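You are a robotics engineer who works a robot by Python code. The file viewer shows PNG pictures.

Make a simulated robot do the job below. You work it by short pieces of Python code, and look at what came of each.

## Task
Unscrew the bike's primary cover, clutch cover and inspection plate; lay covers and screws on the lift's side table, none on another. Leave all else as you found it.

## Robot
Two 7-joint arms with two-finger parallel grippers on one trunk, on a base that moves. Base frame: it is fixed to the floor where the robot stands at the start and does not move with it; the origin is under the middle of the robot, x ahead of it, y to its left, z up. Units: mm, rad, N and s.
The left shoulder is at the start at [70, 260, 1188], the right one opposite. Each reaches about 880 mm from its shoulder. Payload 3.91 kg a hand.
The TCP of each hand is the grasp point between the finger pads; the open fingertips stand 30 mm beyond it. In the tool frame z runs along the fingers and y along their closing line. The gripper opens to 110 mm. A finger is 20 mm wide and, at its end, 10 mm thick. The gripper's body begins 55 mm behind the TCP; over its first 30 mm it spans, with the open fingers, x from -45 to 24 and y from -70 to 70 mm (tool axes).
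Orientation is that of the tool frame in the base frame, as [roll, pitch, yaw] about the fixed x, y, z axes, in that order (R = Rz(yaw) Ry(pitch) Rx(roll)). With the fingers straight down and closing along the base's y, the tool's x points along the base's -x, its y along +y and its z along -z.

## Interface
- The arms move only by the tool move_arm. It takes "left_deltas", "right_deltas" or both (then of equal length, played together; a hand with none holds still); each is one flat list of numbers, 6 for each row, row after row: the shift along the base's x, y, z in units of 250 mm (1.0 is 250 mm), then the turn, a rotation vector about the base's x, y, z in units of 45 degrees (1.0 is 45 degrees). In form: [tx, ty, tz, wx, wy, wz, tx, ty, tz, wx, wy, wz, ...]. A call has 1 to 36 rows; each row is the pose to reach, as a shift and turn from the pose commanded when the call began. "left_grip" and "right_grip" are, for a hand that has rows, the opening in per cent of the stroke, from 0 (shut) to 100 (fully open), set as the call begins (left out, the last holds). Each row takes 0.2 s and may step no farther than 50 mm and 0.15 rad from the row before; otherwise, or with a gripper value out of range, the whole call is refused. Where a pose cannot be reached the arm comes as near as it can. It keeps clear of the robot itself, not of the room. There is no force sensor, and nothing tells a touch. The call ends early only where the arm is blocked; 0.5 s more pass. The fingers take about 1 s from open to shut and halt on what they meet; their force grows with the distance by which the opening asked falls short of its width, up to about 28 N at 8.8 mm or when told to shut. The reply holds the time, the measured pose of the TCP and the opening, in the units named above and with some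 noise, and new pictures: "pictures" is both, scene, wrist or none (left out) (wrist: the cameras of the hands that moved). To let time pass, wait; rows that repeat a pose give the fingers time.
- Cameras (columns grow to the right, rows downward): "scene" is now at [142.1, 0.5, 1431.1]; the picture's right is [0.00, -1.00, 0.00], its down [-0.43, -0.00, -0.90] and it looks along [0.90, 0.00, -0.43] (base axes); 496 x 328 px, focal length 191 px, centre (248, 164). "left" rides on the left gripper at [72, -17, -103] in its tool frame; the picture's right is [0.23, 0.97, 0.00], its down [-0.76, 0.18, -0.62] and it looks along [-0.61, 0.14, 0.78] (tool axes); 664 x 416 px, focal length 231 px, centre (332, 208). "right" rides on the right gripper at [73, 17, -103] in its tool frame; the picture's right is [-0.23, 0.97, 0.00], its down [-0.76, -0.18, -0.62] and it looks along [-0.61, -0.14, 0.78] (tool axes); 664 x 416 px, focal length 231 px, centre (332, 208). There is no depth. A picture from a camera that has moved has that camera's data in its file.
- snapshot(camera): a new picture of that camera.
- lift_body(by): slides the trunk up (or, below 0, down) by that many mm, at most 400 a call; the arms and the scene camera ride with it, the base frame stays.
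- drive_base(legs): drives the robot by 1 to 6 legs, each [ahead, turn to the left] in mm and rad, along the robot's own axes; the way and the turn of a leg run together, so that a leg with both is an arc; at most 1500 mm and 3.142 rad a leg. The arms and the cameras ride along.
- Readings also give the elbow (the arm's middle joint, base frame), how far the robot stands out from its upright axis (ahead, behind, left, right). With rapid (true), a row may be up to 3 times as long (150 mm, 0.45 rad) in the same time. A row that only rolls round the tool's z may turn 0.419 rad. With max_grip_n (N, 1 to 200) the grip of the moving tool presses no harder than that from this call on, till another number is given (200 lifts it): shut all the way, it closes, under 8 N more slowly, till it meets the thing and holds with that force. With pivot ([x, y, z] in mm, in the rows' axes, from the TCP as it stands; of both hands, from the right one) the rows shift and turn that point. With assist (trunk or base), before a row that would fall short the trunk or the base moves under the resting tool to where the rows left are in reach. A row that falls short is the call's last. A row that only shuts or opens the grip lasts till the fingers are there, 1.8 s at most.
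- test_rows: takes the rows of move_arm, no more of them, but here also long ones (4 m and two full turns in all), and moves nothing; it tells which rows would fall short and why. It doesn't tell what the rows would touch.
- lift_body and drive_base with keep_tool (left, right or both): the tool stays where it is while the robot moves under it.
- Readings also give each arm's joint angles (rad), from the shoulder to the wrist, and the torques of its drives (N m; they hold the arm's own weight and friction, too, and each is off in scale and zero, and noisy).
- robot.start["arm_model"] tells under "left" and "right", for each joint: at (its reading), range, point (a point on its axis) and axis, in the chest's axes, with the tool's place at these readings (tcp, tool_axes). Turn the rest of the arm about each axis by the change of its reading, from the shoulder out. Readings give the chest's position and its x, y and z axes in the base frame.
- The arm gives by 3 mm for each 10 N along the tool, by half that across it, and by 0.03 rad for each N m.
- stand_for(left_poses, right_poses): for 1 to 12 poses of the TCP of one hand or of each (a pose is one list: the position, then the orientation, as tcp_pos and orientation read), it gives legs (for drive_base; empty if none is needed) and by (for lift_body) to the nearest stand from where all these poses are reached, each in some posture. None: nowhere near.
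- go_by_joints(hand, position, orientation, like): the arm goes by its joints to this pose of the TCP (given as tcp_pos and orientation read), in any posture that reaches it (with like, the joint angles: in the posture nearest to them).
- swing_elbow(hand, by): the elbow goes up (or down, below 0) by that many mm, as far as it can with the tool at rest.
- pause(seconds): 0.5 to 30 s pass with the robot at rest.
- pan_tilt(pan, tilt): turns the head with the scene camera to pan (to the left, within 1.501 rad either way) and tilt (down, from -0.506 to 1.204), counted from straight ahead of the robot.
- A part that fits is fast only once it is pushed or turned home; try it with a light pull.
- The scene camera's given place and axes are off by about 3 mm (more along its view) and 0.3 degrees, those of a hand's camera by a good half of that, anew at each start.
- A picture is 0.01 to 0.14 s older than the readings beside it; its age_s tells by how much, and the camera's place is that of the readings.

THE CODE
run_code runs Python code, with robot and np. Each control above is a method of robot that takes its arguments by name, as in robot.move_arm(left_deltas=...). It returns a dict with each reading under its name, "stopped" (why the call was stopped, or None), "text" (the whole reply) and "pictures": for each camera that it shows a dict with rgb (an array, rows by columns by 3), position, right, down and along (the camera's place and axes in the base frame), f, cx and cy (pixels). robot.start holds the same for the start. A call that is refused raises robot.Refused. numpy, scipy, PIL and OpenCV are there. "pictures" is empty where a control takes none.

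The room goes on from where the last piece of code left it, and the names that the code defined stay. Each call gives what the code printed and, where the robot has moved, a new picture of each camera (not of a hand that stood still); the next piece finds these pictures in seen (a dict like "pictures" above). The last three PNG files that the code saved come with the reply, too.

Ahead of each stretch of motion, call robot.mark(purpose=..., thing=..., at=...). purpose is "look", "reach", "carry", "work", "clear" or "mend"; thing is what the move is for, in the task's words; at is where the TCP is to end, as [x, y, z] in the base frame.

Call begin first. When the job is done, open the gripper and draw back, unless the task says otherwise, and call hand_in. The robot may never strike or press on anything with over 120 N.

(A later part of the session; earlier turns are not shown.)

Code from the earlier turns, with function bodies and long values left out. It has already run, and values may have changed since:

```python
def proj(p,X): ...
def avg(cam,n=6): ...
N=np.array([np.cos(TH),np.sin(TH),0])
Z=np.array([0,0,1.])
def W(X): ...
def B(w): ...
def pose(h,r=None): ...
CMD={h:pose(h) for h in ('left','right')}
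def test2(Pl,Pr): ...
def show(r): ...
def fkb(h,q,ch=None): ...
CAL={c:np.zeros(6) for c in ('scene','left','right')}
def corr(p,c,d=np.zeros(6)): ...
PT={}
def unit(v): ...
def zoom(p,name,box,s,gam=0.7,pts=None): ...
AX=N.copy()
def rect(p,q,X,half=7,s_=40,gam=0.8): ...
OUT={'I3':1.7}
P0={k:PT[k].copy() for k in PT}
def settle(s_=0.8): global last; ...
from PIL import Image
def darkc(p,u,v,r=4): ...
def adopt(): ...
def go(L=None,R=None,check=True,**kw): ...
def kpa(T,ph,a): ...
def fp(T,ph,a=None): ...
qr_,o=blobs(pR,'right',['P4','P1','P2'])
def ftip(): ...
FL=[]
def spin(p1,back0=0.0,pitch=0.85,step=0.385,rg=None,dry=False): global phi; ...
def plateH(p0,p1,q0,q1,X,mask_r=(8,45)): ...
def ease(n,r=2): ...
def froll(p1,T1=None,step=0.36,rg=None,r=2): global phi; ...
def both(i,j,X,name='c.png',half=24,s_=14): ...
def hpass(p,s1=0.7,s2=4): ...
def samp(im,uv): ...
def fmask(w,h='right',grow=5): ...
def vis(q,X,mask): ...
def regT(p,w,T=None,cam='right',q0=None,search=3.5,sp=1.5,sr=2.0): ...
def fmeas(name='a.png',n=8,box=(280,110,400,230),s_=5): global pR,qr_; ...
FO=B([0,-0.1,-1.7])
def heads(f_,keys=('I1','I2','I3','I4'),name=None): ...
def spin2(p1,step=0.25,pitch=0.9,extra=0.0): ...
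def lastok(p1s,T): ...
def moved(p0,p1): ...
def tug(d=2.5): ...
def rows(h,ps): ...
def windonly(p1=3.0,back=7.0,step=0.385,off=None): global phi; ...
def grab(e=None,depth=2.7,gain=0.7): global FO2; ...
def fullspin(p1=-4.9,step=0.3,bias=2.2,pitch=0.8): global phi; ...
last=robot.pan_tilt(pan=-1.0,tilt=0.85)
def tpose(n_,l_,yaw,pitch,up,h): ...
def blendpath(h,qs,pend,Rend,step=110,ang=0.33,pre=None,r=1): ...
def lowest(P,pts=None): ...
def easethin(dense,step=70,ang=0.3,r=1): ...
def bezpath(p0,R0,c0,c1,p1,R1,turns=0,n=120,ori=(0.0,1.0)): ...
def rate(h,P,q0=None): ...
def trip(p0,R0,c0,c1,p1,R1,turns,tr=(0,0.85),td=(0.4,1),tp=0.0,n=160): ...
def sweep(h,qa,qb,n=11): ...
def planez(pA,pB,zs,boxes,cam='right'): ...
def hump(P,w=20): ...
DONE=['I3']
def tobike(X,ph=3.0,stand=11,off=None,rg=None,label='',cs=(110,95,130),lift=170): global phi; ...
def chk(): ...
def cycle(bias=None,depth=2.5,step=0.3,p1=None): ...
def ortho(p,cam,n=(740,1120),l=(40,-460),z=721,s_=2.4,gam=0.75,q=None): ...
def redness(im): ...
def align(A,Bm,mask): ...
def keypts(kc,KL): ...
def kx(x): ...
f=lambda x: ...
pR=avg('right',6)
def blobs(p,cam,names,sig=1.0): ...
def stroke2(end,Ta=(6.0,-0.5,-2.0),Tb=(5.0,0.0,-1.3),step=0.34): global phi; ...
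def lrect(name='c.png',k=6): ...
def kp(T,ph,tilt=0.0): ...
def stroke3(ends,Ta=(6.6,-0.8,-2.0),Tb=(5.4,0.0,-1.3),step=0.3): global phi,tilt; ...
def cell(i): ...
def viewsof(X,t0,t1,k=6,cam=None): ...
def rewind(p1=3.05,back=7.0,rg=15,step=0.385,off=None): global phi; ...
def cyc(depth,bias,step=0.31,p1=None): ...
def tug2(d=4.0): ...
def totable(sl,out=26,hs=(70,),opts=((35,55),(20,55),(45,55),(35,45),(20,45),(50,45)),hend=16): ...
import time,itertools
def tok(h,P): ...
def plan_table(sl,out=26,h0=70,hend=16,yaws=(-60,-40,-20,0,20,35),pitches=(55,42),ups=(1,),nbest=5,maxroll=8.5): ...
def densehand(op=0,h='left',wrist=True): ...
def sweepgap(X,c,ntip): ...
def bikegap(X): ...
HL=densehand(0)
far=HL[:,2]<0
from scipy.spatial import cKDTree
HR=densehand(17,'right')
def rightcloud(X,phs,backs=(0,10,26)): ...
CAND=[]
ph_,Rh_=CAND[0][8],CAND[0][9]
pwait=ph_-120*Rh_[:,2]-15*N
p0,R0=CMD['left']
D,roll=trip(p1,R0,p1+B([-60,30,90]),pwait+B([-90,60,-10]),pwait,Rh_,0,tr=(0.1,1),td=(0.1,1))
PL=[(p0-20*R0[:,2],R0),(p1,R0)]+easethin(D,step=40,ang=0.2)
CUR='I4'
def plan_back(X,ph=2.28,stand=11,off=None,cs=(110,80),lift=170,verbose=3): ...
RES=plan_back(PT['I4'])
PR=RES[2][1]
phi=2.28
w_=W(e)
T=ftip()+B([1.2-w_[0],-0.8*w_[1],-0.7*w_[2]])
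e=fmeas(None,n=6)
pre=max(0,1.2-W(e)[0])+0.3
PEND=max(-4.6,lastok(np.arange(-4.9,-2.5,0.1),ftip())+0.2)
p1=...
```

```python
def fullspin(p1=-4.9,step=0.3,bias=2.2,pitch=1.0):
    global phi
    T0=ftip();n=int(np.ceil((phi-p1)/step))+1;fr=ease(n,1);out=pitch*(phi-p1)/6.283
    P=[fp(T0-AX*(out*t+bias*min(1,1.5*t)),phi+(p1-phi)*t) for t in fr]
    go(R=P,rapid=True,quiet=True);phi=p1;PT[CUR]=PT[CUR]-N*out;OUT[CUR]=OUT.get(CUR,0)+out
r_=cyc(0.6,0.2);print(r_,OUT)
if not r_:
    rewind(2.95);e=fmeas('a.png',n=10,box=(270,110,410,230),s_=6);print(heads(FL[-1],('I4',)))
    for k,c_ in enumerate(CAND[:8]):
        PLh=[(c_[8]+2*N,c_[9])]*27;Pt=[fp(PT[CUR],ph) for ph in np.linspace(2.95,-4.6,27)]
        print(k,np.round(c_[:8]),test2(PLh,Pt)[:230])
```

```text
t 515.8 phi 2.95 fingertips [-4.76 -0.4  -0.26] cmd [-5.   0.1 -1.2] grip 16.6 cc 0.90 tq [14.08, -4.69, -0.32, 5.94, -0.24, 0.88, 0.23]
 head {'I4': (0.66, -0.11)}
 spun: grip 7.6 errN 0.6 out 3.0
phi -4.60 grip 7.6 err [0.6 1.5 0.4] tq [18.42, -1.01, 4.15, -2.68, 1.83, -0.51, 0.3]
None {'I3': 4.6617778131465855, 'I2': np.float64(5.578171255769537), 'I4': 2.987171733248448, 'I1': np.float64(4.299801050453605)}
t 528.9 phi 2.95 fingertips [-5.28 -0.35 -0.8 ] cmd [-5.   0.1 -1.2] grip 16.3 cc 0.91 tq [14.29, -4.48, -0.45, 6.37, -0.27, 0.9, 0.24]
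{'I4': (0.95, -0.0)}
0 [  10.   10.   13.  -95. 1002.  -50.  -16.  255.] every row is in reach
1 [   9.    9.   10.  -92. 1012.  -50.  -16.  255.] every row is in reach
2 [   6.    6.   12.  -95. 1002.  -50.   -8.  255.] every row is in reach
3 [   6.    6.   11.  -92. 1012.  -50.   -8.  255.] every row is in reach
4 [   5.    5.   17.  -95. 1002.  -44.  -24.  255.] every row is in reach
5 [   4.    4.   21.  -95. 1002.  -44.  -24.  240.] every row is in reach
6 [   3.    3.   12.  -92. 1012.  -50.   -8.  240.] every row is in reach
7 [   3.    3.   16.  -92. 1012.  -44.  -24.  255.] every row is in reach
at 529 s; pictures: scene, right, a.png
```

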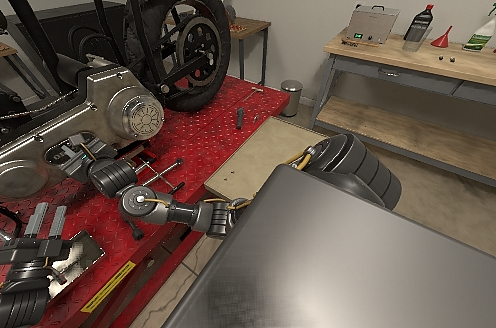

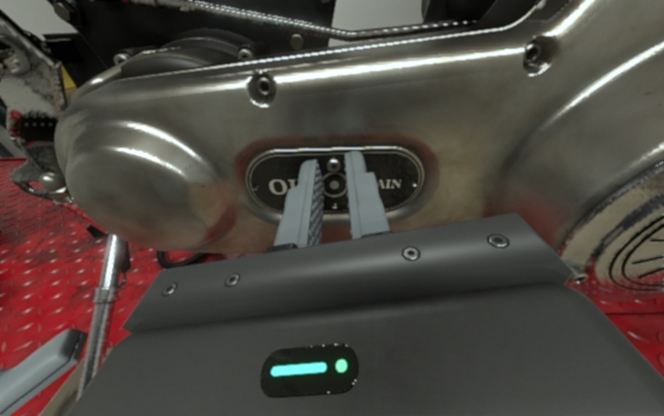

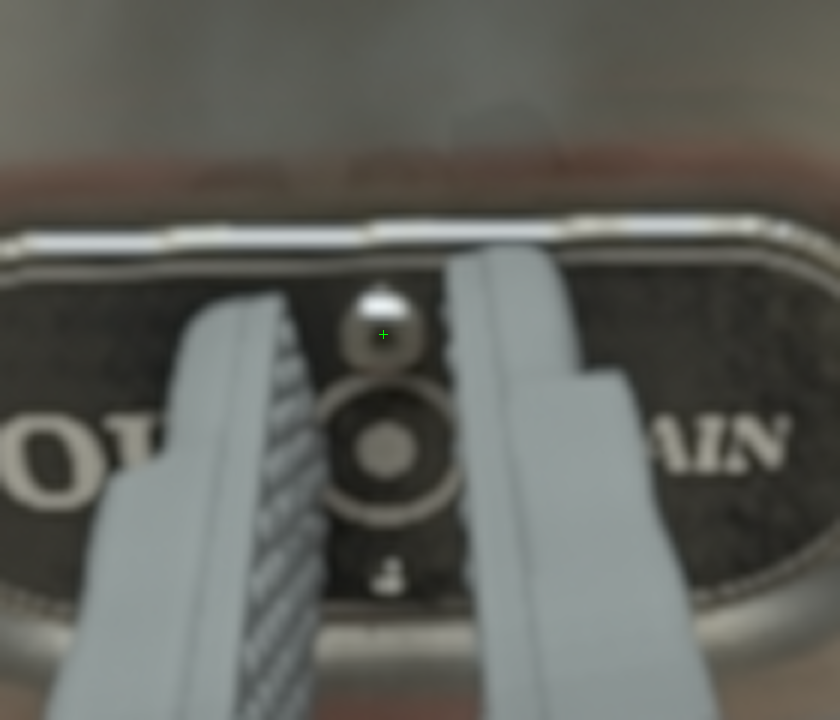

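```python
for k in (0,4):
  c_=CAND[k]
  for sh in (0,6,12,20,30,45):
    PLh=[(c_[8]+2*N+sh*unit(B([-0.3,-1,0.3])),c_[9])]*27;Pt=[fp(PT[CUR],ph) for ph in np.linspace(2.95,-4.6,27)]
    print(k,sh,test2(PLh,Pt)[:260])
tr_=cKDTree(rightcloud(PT[CUR],np.arange(2.95,-4.7,-0.1),backs=(0,8)))
for k in (0,1,4): 
    X=W(CAND[k][8]+HL@CAND[k][9].T);d,i=tr_.query(X);j=d.argmin();print(k,d.min(),HL[j],X[j].round())
```

```text
0 0 every row is in reach
0 6 every row is in reach
0 12 every row is in reach
0 20 every row is in reach
0 30 every row is in reach
0 45 every row is in reach
4 0 every row is in reach
4 6 every row is in reach
4 12 every row is in reach
4 20 every row is in reach
4 30 every row is in reach
4 45 every row is in reach
0 12.970425332003826 [-45.   0. -85.] [865. -45. 975.]
1 11.701233110008978 [-45.   0. -85.] [865. -42. 985.]
4 6.440574081648029 [-45.  19. -85.] [860. -43. 994.]
at 529 s; pictures: scene
```

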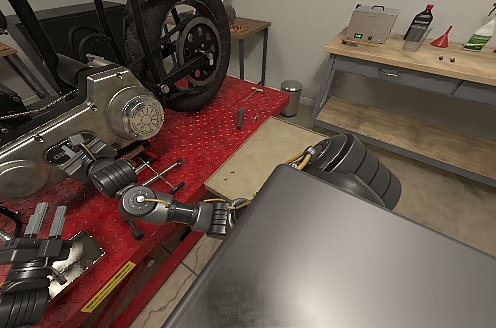

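```python
pS=avg('scene',20);qS2=corr(pS,CAL['scene']);pr_,Rr_=pose('right');pl_,Rl_=pose('left')
cam=lambda sg:np.array([[72+a,sg*17+b,-103+c_] for a in (-20,22) for b in (-22,22) for c_ in (-28,15)])
body=np.array([[x,y,z] for x in (-45,24) for y in (-57,57) for z in (-55,-115)])
zoom(pS,'a.png',(45,115,145,205),11,gam=0.7,pts=proj(qS2,pr_+np.vstack([cam(1),body])@Rr_.T))
zoom(pS,'b.png',(0,190,110,328),8,gam=0.6,pts=proj(qS2,pl_+np.vstack([cam(-1),body])@Rl_.T))
pL=avg('left',16);ql=corr(pL,CAL['left'])
zoom(pL,'c.png',(220,50,440,250),6,gam=0.55,pts=proj(ql,pr_+np.vstack([cam(1),body])@Rr_.T))
```

```text
at 529 s; pictures: a.png, b.png, c.png
```

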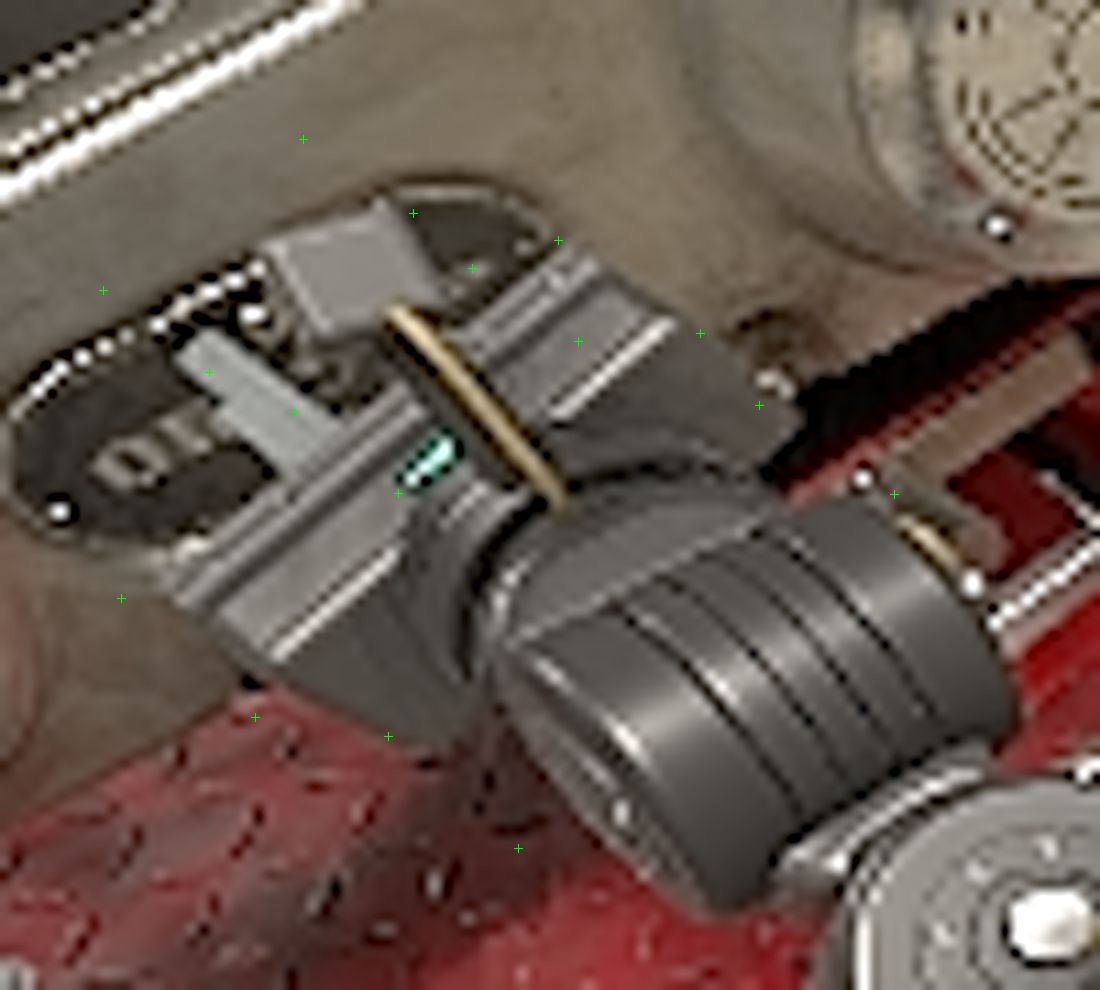

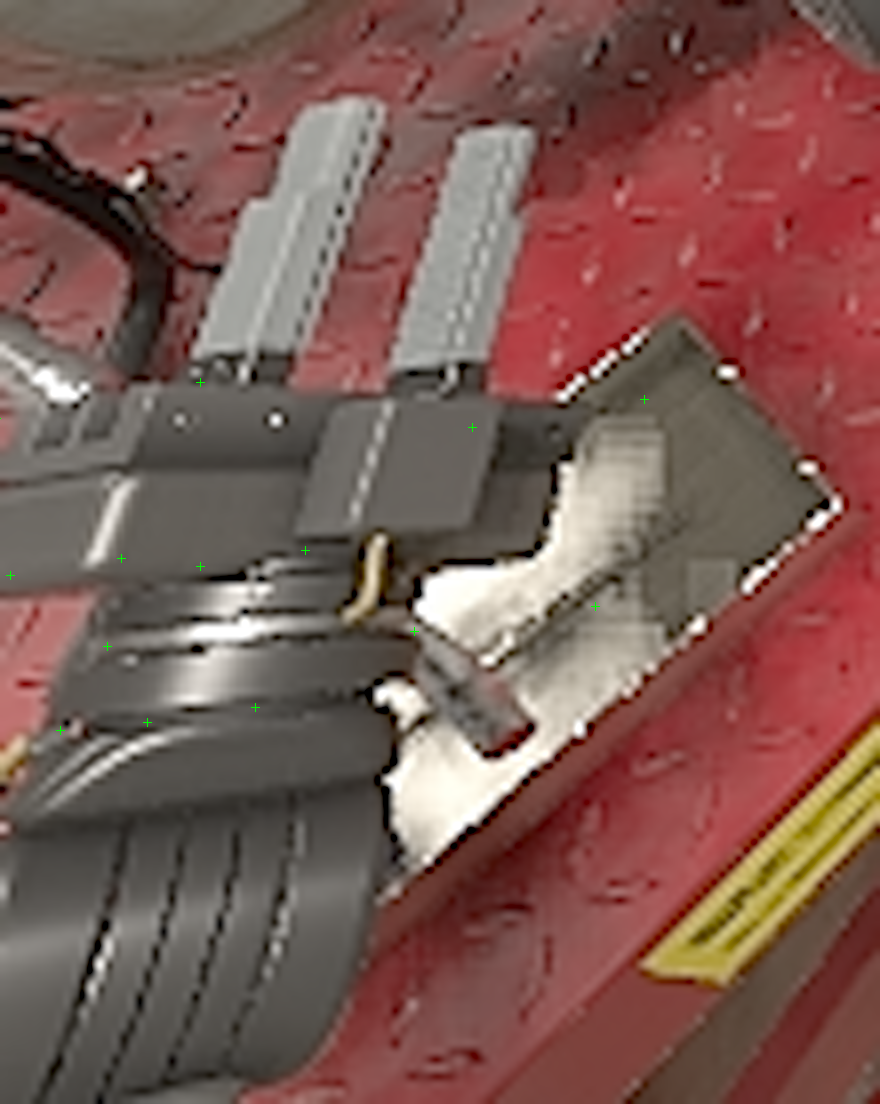

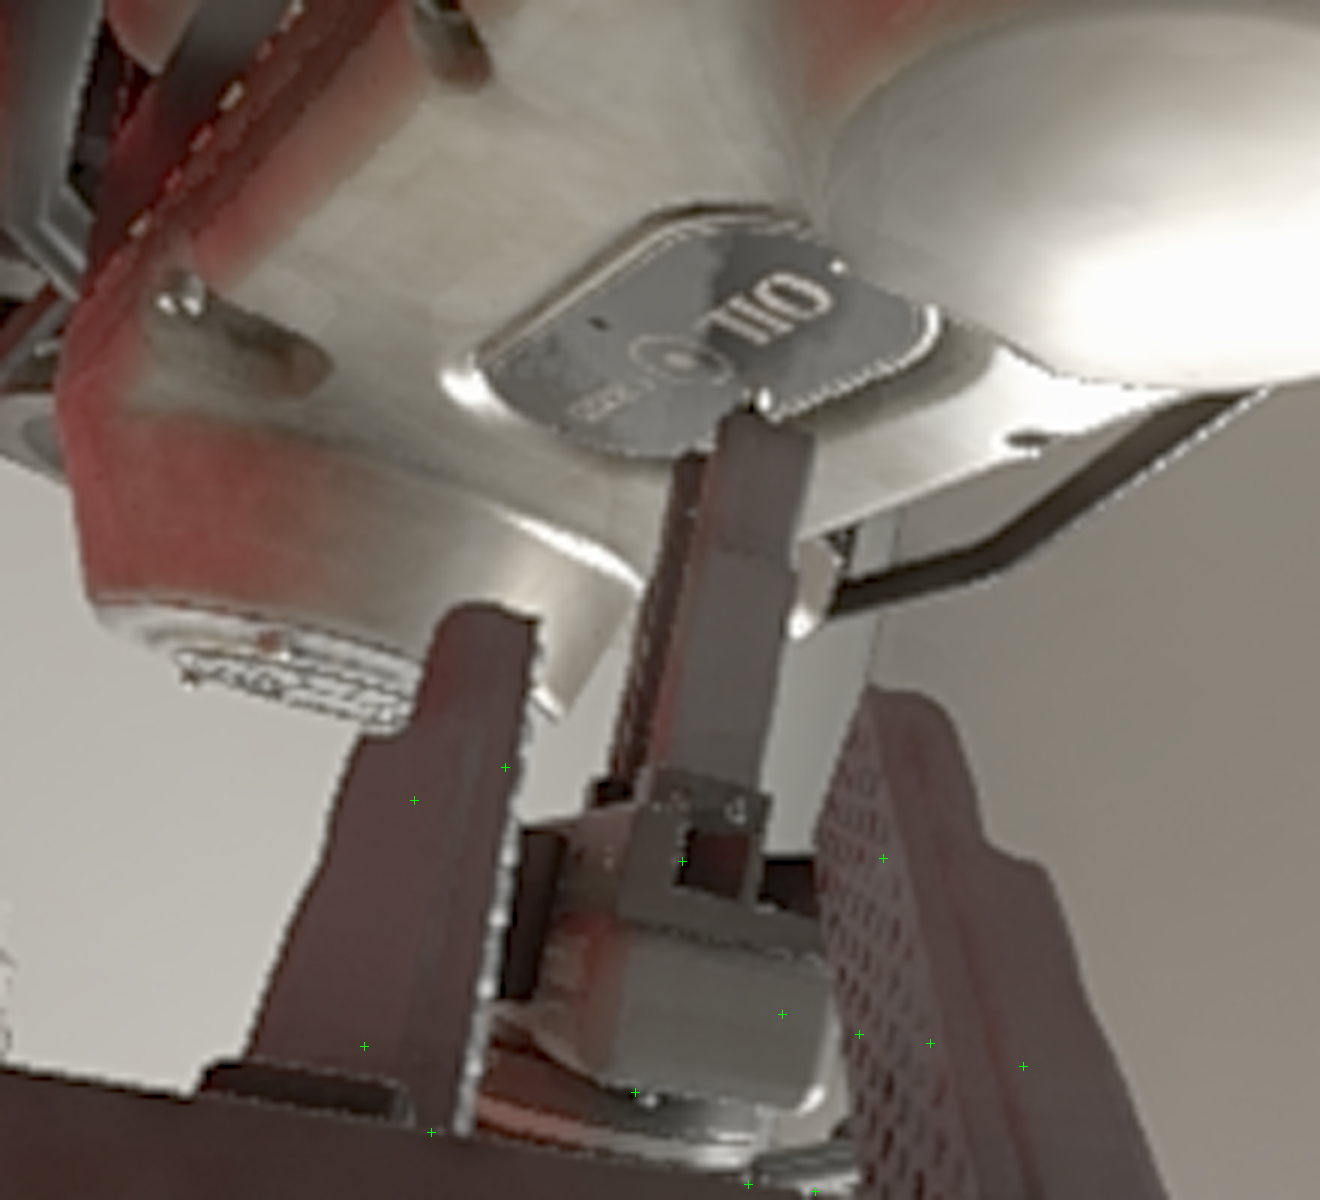

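```python
ph_,Rh_=CAND[0][8],CAND[0][9];p0,R0=CMD['left']
pn=ph_-5*N
PL=[(p0+(pn-6*N-p0)*t,Rh_) for t in ease(5,1)]+[(pn,Rh_)]
print([round(bikegap(W(p+HL[far]@R.T)).min()) for p,R in PL])
robot.mark(purpose='reach',thing='inspection plate, to hold it with the left fingertip',at=ph_.tolist())
go(L=PL,lg=0);settle(0.5)
e=fmeas('a.png',n=10,box=(170,110,410,260),s_=5)
tipsL=np.array([[x,y,30] for x in (-10,10) for y in (-10,10)]);pl_,Rl_=pose('left')
zoom(pR,'a.png',(170,110,410,260),5,pts=proj(qr_,pl_+tipsL@Rl_.T))
print(W(pl_+tipsL@Rl_.T).round(1),last['left_joint torques'])
```

```text
[27, 26, 27, 27, 23, 18]
t=530.5 stopped=None
 left W=[948.4 -82.4 988.1] err=[ 0.5 -0.1  1.2] rot=[-0.002 -0.003  0.   ] grip=0.1 q=[ 0.92  0.15 -1.24  1.13  0.32  0.22 -0.37]
 right W=[ 938.1 -139.9 1030.6] err=[-0.6  0.4  0.5] rot=[-0.014  0.002 -0.   ] grip=16.3 q=[ 0.52 -0.04 -0.52  1.74  0.61 -0.66  2.78]
t 531.0 phi 2.95 fingertips [-5.26 -0.24 -0.75] cmd [-5.   0.1 -1.2] grip 16.3 cc 0.90 tq [13.84, -4.76, -0.21, 6.18, -0.4, 0.85, 0.27]
[[ 958.6 -113.7  989.5]
 [ 959.1 -106.3 1008.1]
 [ 974.3 -102.4  984.5]
 [ 974.8  -95.  1003.1]] [21.75, -2.03, 7.36, 4.55, 1.61, 0.57, 0.01]
at 531 s; pictures: scene, left, a.png
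```

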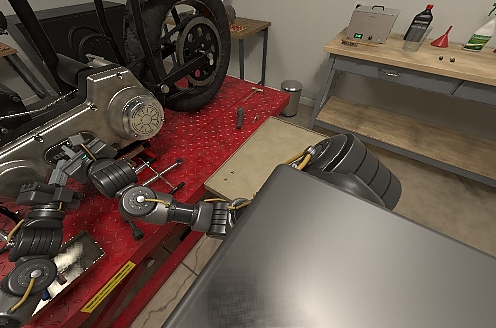

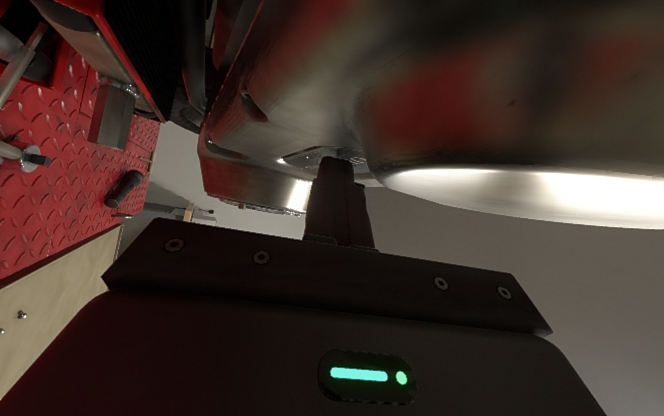

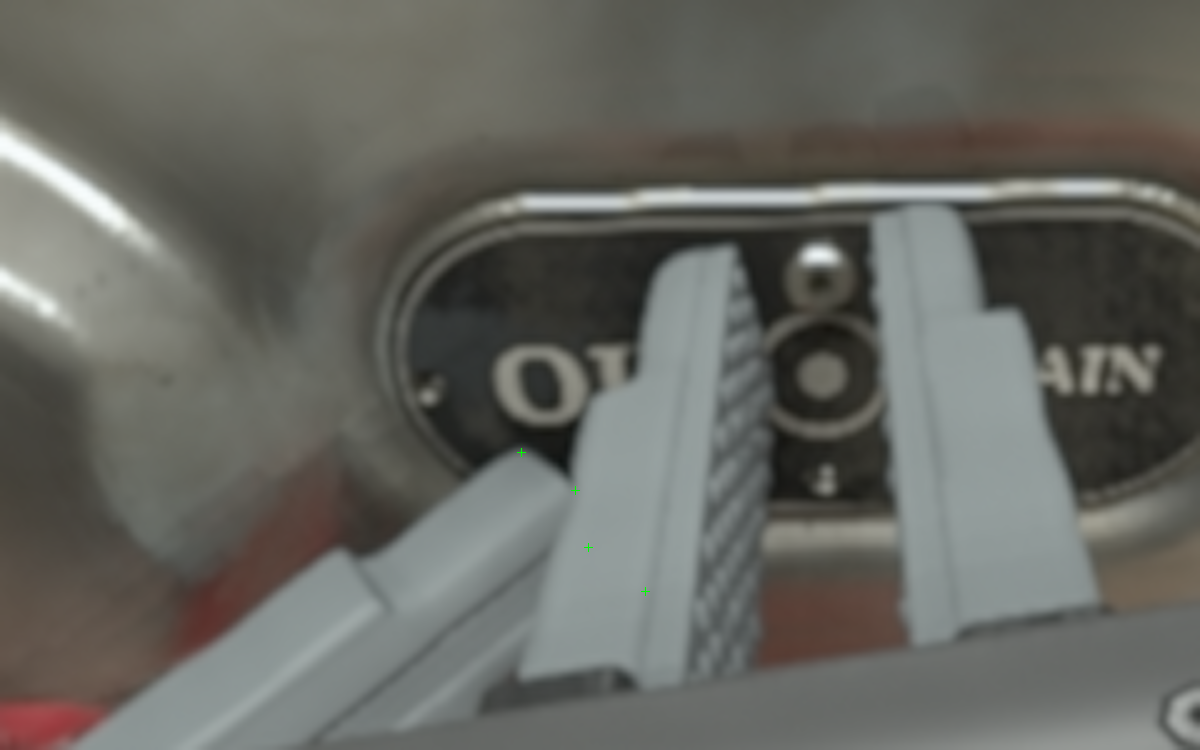

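```python
ph_=CAND[0][8]+B([0,2,8])
robot.mark(purpose='work',thing='inspection plate: hold it; top screw: unscrew',at=ph_.tolist())
go(L=[(ph_-3*N,Rh_),(ph_+1*N,Rh_),(ph_+4.5*N,Rh_),(ph_+4.5*N,Rh_)]);print(last['left_joint torques'])
e=fmeas('a.png',n=8,box=(170,110,410,260),s_=5)
w=grab(e,1.8);print(w);assert 6.5<w<9.5
fullspin(PEND,bias=0.2,step=0.3);chk();print(OUT);show(last)
```

```text
t=532.0 stopped=None
 left W=[953.4 -79.2 995.7] err=[-3.9  1.1  0.8] rot=[-0.002 -0.004 -0.011] grip=0.1 q=[ 0.94  0.15 -1.23  1.11  0.3   0.23 -0.36]
 right W=[ 936.2 -139.3 1031. ] err=[-2.5  1.   0.9] rot=[-0.012 -0.    -0.003] grip=16.3 q=[ 0.52 -0.04 -0.52  1.74  0.61 -0.66  2.78]
[24.84, 0.28, 10.1, 0.79, 2.38, -1.07, 0.07]
t 532.0 phi 2.95 fingertips [-7.04 -0.52  0.39] cmd [-5.   0.1 -1.2] grip 16.3 cc 0.79 tq [13.97, -5.07, -0.14, 6.19, -0.44, 0.82, 0.28]
7.8
phi -4.60 grip 7.8 err [-1.5  0.4 -0.7] tq [18.85, -0.95, 4.06, -2.71, 1.69, -0.43, 0.29]
{'I3': 4.6617778131465855, 'I2': np.float64(5.578171255769537), 'I4': 4.188826993474455, 'I1': np.float64(4.299801050453605)}
t=540.2 stopped=None
 left W=[953.5 -79.  996.2] err=[-3.9  1.3  1.3] rot=[-0.004 -0.005 -0.012] grip=0.1 q=[ 0.95  0.15 -1.26  1.11  0.32  0.23 -0.34]
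 right W=[ 944.7 -139.6 1029.2] err=[-1.5  0.4 -0.7] rot=[-0.02  -0.003 -0.005] grip=7.8 q=[ 1.79  0.23 -2.44  1.73  0.13 -1.42 -2.33]
at 540 s; pictures: scene, right, left, a.png
```

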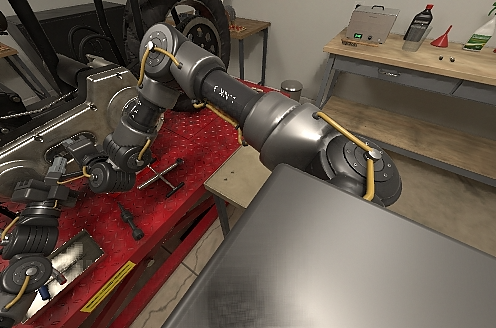

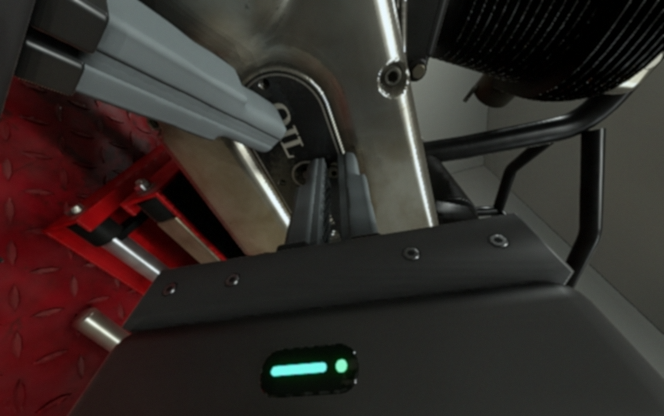

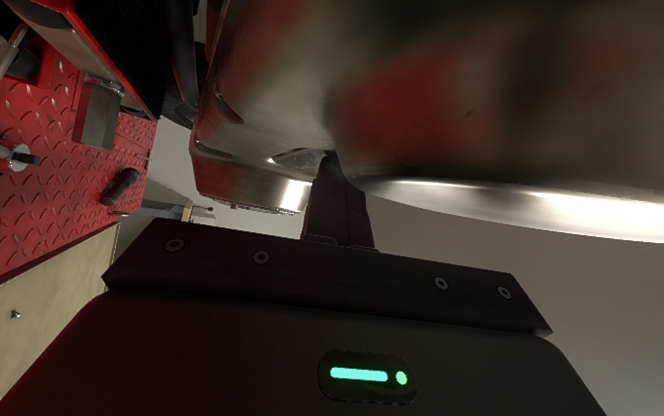

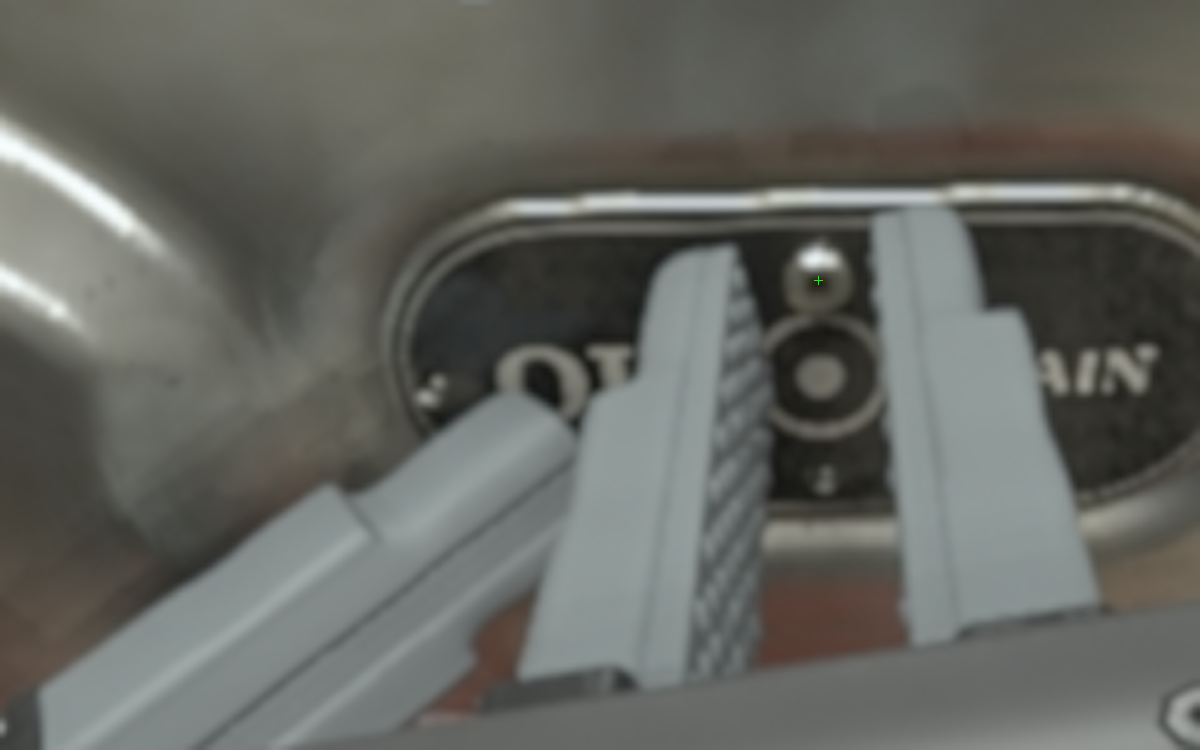

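```python
def jac(h,q,Xtool):
    p,R,_=fkb(h,np.array(q));x0=p+R@Xtool;J=[]
    for i in range(7):
        q2=np.array(q,float);q2[i]+=1e-4;p2,R2,_=fkb(h,q2);J.append((p2+R2@Xtool-x0)/1e-4/1000)
    return np.array(J)
dt=np.array([24.84,0.28,10.1,0.79,2.38,-1.07,0.07])-np.array([21.75,-2.03,7.36,4.55,1.61,0.57,0.01])
for nm,x in (('tip',[10,0,30]),('body',[24,40,-55]),('camera',[84,-17,-100])):
    J=jac('left',last['left_joint angles'],np.array(x,float));f_,*_=np.linalg.lstsq(J,dt,rcond=None);print(nm,W(f_).round(1),(J@f_-dt).round(2))
m=tug2(3.0)
```

```text
tip [14.5 -2.4  0.5] [-0.12 -0.04  0.08  0.17  0.13 -0.35 -0.06]
body [16.9 -1.4  0.4] [ 0.11  0.19 -0.03  0.17 -0.47  0.16  0.44]
camera [20.1 -1.4 -2.7] [ 0.23  0.38 -0.53  0.01 -0.44  1.28 -0.11]
tug (array([0.  , 0.22]), 0.49, 0.98) grip 7.8 tcp moved 0.0 joints -0.6 errN 1.5 [17.97, -2.25, 3.87, -0.92, 1.66, -0.38, 0.32]
at 541 s; pictures: scene
```

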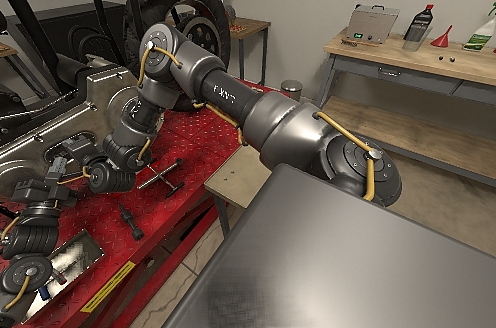

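```python
m=tug2(2.0)
```

```text
tug (array([-0.02,  0.1 ]), 0.07, 0.99) grip 7.8 tcp moved 0.0 joints -0.8 errN 3.5 [17.27, -2.57, 3.72, 0.15, 1.62, -0.51, 0.3]
at 542 s; pictures: scene
```

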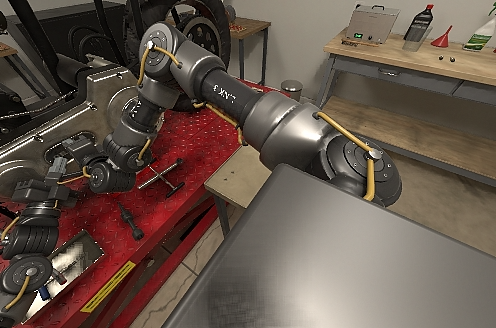

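```python
go(R=[fp(ftip()+4.0*AX,phi)],quiet=True)
rewind(2.95);e=fmeas('a.png',n=8,box=(270,110,410,230),s_=5);h=heads(FL[-1],(CUR,));print(h)
assert h[CUR][0]>-0.3
w=grab(e,2.8);print(w);assert 6.5<w<9.5
fullspin(-4.3,bias=3.0,step=0.3);chk();print(OUT)
m=tug2(2.5)
```

```text
t 547.9 phi 2.95 fingertips [-4.76 -0.17 -0.62] cmd [-5.   0.1 -1.2] grip 16.5 cc 0.78 tq [14.32, -4.55, -0.44, 6.07, -0.28, 0.87, 0.23]
{'I4': (0.78, -0.09)}
7.6
phi -4.30 grip 7.6 err [-0.2  0.7 -0.5] tq [18.49, -1.53, 3.94, -2.17, 1.93, -0.22, 0.3]
{'I3': 4.6617778131465855, 'I2': np.float64(5.578171255769537), 'I4': 5.342734362565654, 'I1': np.float64(4.299801050453605)}
tug (array([-0.04, -0.91]), 1.05, 0.95) grip 7.6 tcp moved -2.2 joints -2.4 errN 0.1 [18.38, -1.36, 3.87, -1.96, 1.89, -0.37, 0.29]
at 556 s; pictures: scene, right, a.png
```

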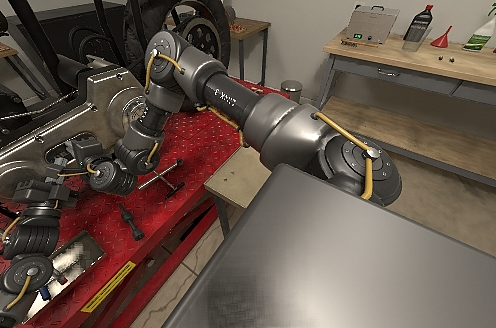

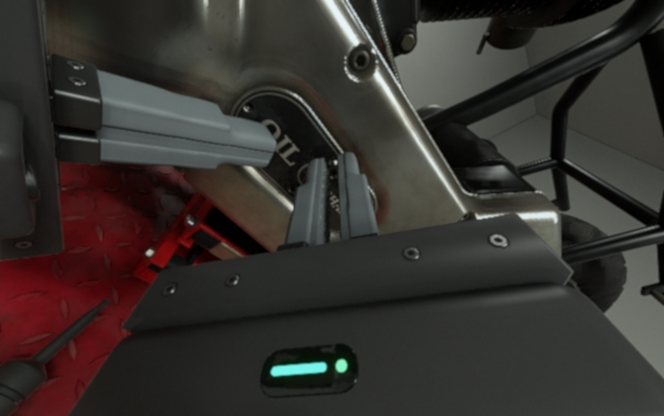

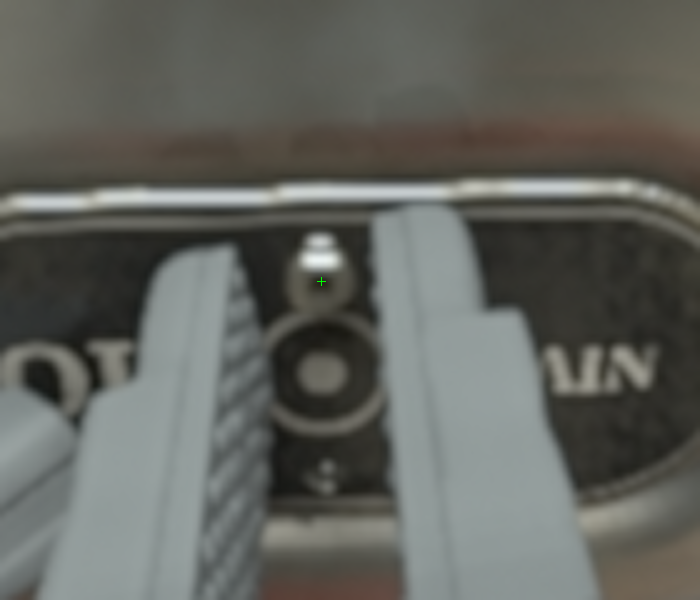

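```python
RES=plan_table((690,-550),out=20,hend=12,yaws=(-40,0,20,35),pitches=(55,45),maxroll=5)
tl_=cKDTree(W(CMD['left'][0]+HL@CMD['left'][1].T))
for r_ in RES[:3]: print([round(tl_.query(W(p+HR@R.T))[0].min()) for p,R in r_[1][:9]])
```

```text
({'n': 17, 'err': np.float64(0.0), 'marg': np.float64(0.0), 'travel': np.float64(3.7), 'maxstep': np.float64(0.3), 'q': array([ 1.62,  1.35, -2.57,  1.63, -0.05,  0.17, -1.88])}, 35, 55, 1, np.float64(0.8), (0.3, 1), (0, 0.7)) hump 59
({'n': 17, 'err': np.float64(0.0), 'marg': np.float64(0.0), 'travel': np.float64(4.6), 'maxstep': np.float64(0.85), 'q': array([ 1.61,  1.38, -2.57,  1.74, -0.01, -0.08, -1.69])}, 20, 55, 1, np.float64(1.0), (0.3, 1), (0, 0.7)) hump 59
({'n': 16, 'err': np.float64(0.0), 'marg': np.float64(0.0), 'travel': np.float64(5.7), 'maxstep': np.float64(1.45), 'q': array([-0.16,  0.23,  0.26,  1.97,  0.34, -1.17, -2.93])}, -40, 45, 1, np.float64(1.5), (0.3, 1), (0, 0.7)) hump 62
({'n': 16, 'err': np.float64(0.1), 'marg': np.float64(0.0), 'travel': np.float64(6.1), 'maxstep': np.float64(1.47), 'q': array([-0.16,  0.23,  0.26,  1.97,  0.34, -1.17, -2.93])}, -40, 45, 1, np.float64(1.5), (0, 1), (0, 0.9)) hump 62
({'n': 16, 'err': np.float64(0.2), 'marg': np.float64(0.0), 'travel': np.float64(6.0), 'maxstep': np.float64(1.71), 'q': array([-0.04,  0.16,  0.42,  1.95,  0.19, -1.4 , -3.  ])}, -40, 55, 1, np.float64(1.5), (0, 1), (0, 0.9)) hump 62
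[20, 21, 25, 28, 44, 77, 113, 156, 206]
[20, 21, 25, 28, 44, 77, 113, 156, 205]
[20, 21, 25, 28, 45, 81, 123, 164, 201]
at 556 s; pictures: scene
```

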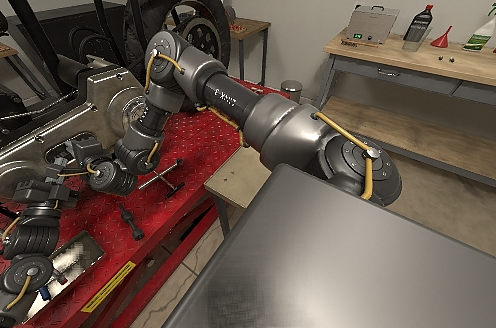

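```python
PR=RES[0][1];p_,R_=PR[-1];PR=PR+[(p_-5.3*Z,R_)]
robot.mark(purpose='carry',thing='top screw of the inspection plate',at=PR[-1][0].tolist())
go(R=PR,rapid=True)
assert last['right_gripper_width']>6.5
pA2=avg('right',4);zoom(pA2,'a.png',(150,40,480,240),3,gam=0.8)
robot.mark(purpose='clear',thing='top screw of the inspection plate',at=(p_+40*Z).tolist())
go(R=[CMD['right']],rg=17,quiet=True);DONE.append('I4')
pS=avg('scene',16);zoom(pS,'b.png',(20,110,140,220),8)
```

```text
t=561.0 stopped=None
 left W=[953.5 -79.6 995.8] err=[-3.9  0.7  0.9] rot=[-0.001 -0.005 -0.014] grip=0.1 q=[ 0.94  0.15 -1.26  1.1   0.32  0.24 -0.34]
 right W=[ 675.7 -560.6  754. ] err=[-0.2 -0.8  0.7] rot=[-0.009 -0.002  0.017] grip=7.6 q=[ 1.26  1.41 -2.09  1.61 -0.19  0.17 -1.98]
at 562 s; pictures: scene, right, a.png, b.png
```

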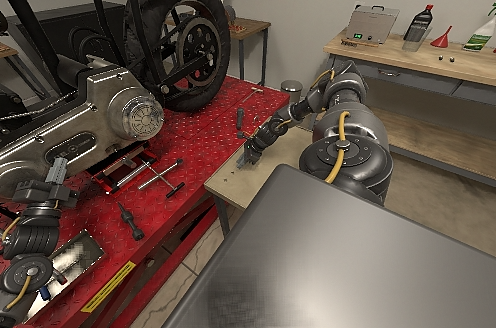

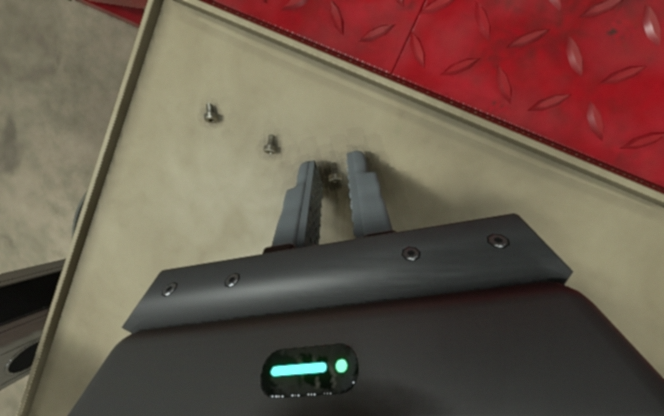

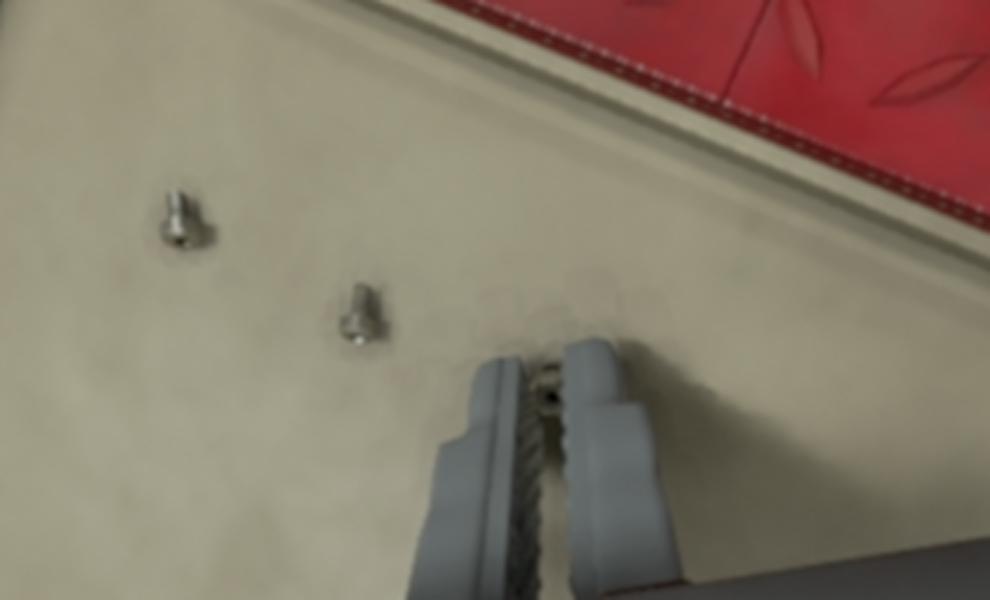

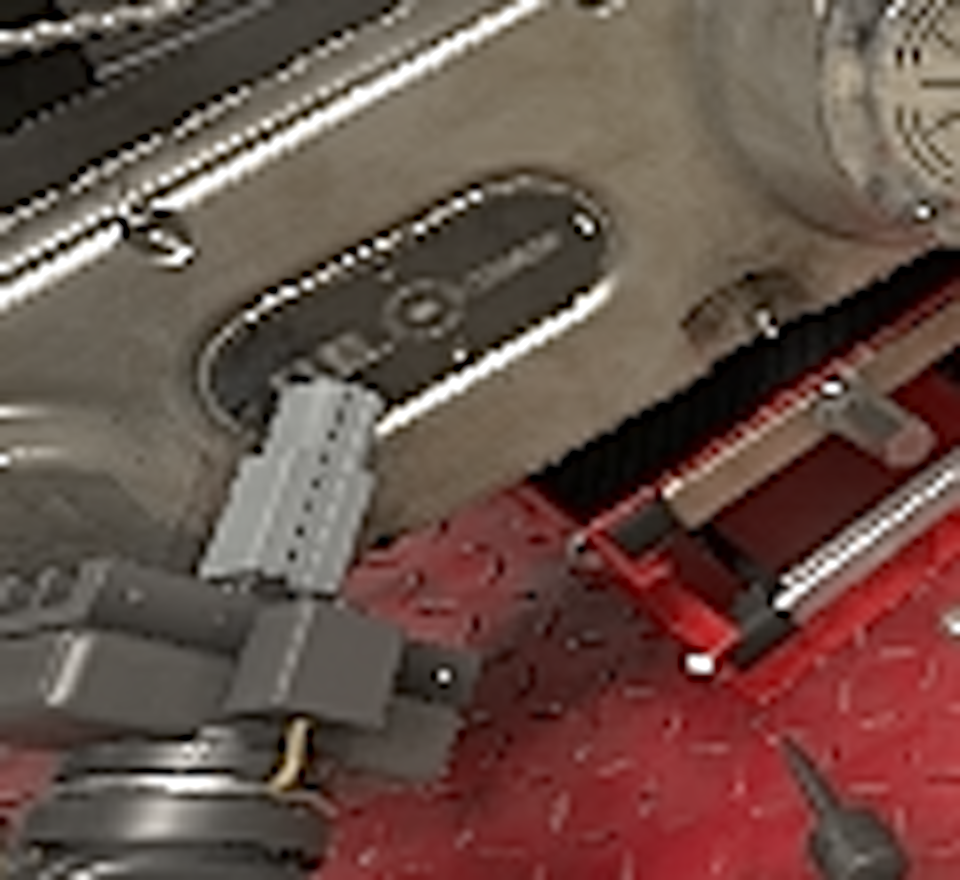

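```python
XP=B([976.4,-142.5,1012.1]);PT['plate']=XP
def plan_back(X,ph=2.28,stand=11,off=None,cs=(110,80),lift=170,verbose=3,turnss=(0,1),q7t=None):
    p_,R_=CMD['right'];pe,Re=fp(X-stand*AX+(FO if off is None else off),ph);res=[];q7=last['right_joint angles'][6]
    for c,(td,tr),turns in itertools.product(cs,(((0,0.6),(0.1,1)),((0,0.5),(0.2,1)),((0,0.7),(0,1)),((0.2,0.9),(0,0.9))),turnss):
        D2,roll2=trip(p_,R_,p_+B([0,20,lift]),pe-c*AX,pe,Re,turns,tr=tr,td=td,n=80);P=easethin(D2,ang=0.38)
        if abs(q7+roll2*0.75-(ph-0.1))>2.2 or not tok('right',P): continue
        a=rate('right',P)
        if a['q'][6]>ph-1.4: res.append((a['travel']+3*a['maxstep'],P,a,round(roll2,1),c,td,tr))
    res.sort(key=lambda t:t[0])
    for r_ in res[:verbose]: print(r_[2:],'hump',min(hump(r_[1],70)[2:]))
    return res
RES=plan_back(XP,ph=-np.pi/2,stand=9,cs=(130,110))
HR2=densehand(68,'right')
for r_ in RES[:3]: print([round(tl_.query(W(p+HR2@R.T))[0].min()) for p,R in r_[1][-8:]])
```

```text
({'n': 10, 'err': np.float64(0.0), 'marg': np.float64(0.0), 'travel': np.float64(4.3), 'maxstep': np.float64(0.57), 'q': array([ 0.88,  0.34, -1.31,  1.66,  1.02, -0.87, -1.19])}, np.float64(1.9), 110, (0, 0.6), (0.1, 1)) hump 47
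({'n': 10, 'err': np.float64(0.0), 'marg': np.float64(0.0), 'travel': np.float64(4.4), 'maxstep': np.float64(0.54), 'q': array([ 0.89,  0.34, -1.33,  1.66,  1.03, -0.88, -1.18])}, np.float64(1.9), 110, (0, 0.7), (0, 1)) hump 48
({'n': 10, 'err': np.float64(0.0), 'marg': np.float64(0.0), 'travel': np.float64(4.3), 'maxstep': np.float64(0.58), 'q': array([ 0.87,  0.33, -1.29,  1.66,  1.02, -0.86, -1.2 ])}, np.float64(1.9), 110, (0, 0.5), (0.2, 1)) hump 46
[369, 308, 246, 192, 146, 101, 46, 19]
[369, 309, 248, 194, 149, 104, 47, 19]
[374, 312, 248, 190, 142, 97, 43, 19]
at 562 s; pictures: scene
```

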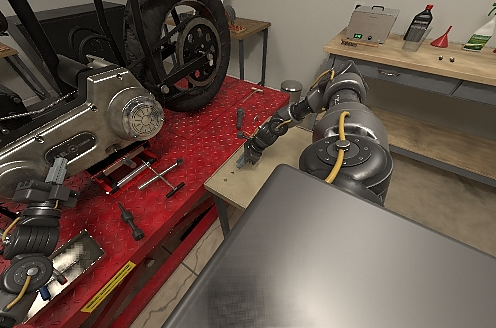

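```python
PR=RES[1][1];pe,Re=PR[-1];pm=PR[-2][0]
PR=PR[:-1]+[(pm+(pe-pm)*0.65,Re),(pe,Re)]
robot.mark(purpose='reach',thing='inspection plate',at=(pe+13*N).tolist())
CUR='plate'
go(R=PR,rapid=True,rg=60);phi=-np.pi/2;settle(0.5)
e=fmeas('a.png',n=10,box=(230,60,440,240),s_=5)
im=rect(pR,qr_,PT['dot'],half=80,s_=6,gam=0.6)[180:780];Image.fromarray(im).save('b.png')
```

```text
t=565.0 stopped=None
 left W=[953.5 -79.2 995.9] err=[-3.8  1.1  1. ] rot=[-0.003 -0.006 -0.013] grip=0.1 q=[ 0.95  0.15 -1.26  1.11  0.32  0.23 -0.34]
 right W=[ 936.1 -141.1 1011.2] err=[-1.3  1.5  0.8] rot=[-0.019 -0.005  0.004] grip=66.3 q=[ 0.77  0.29 -1.11  1.68  0.93 -0.8  -1.32]
t 565.5 phi -1.57 fingertips [-9.12  0.66 -0.36] cmd [-9.  -0.1 -1.7] grip 66.3 cc 0.88 tq [15.49, -1.96, 3.92, 4.66, 0.76, 0.83, 0.25]
at 566 s; pictures: scene, right, a.png, b.png
```

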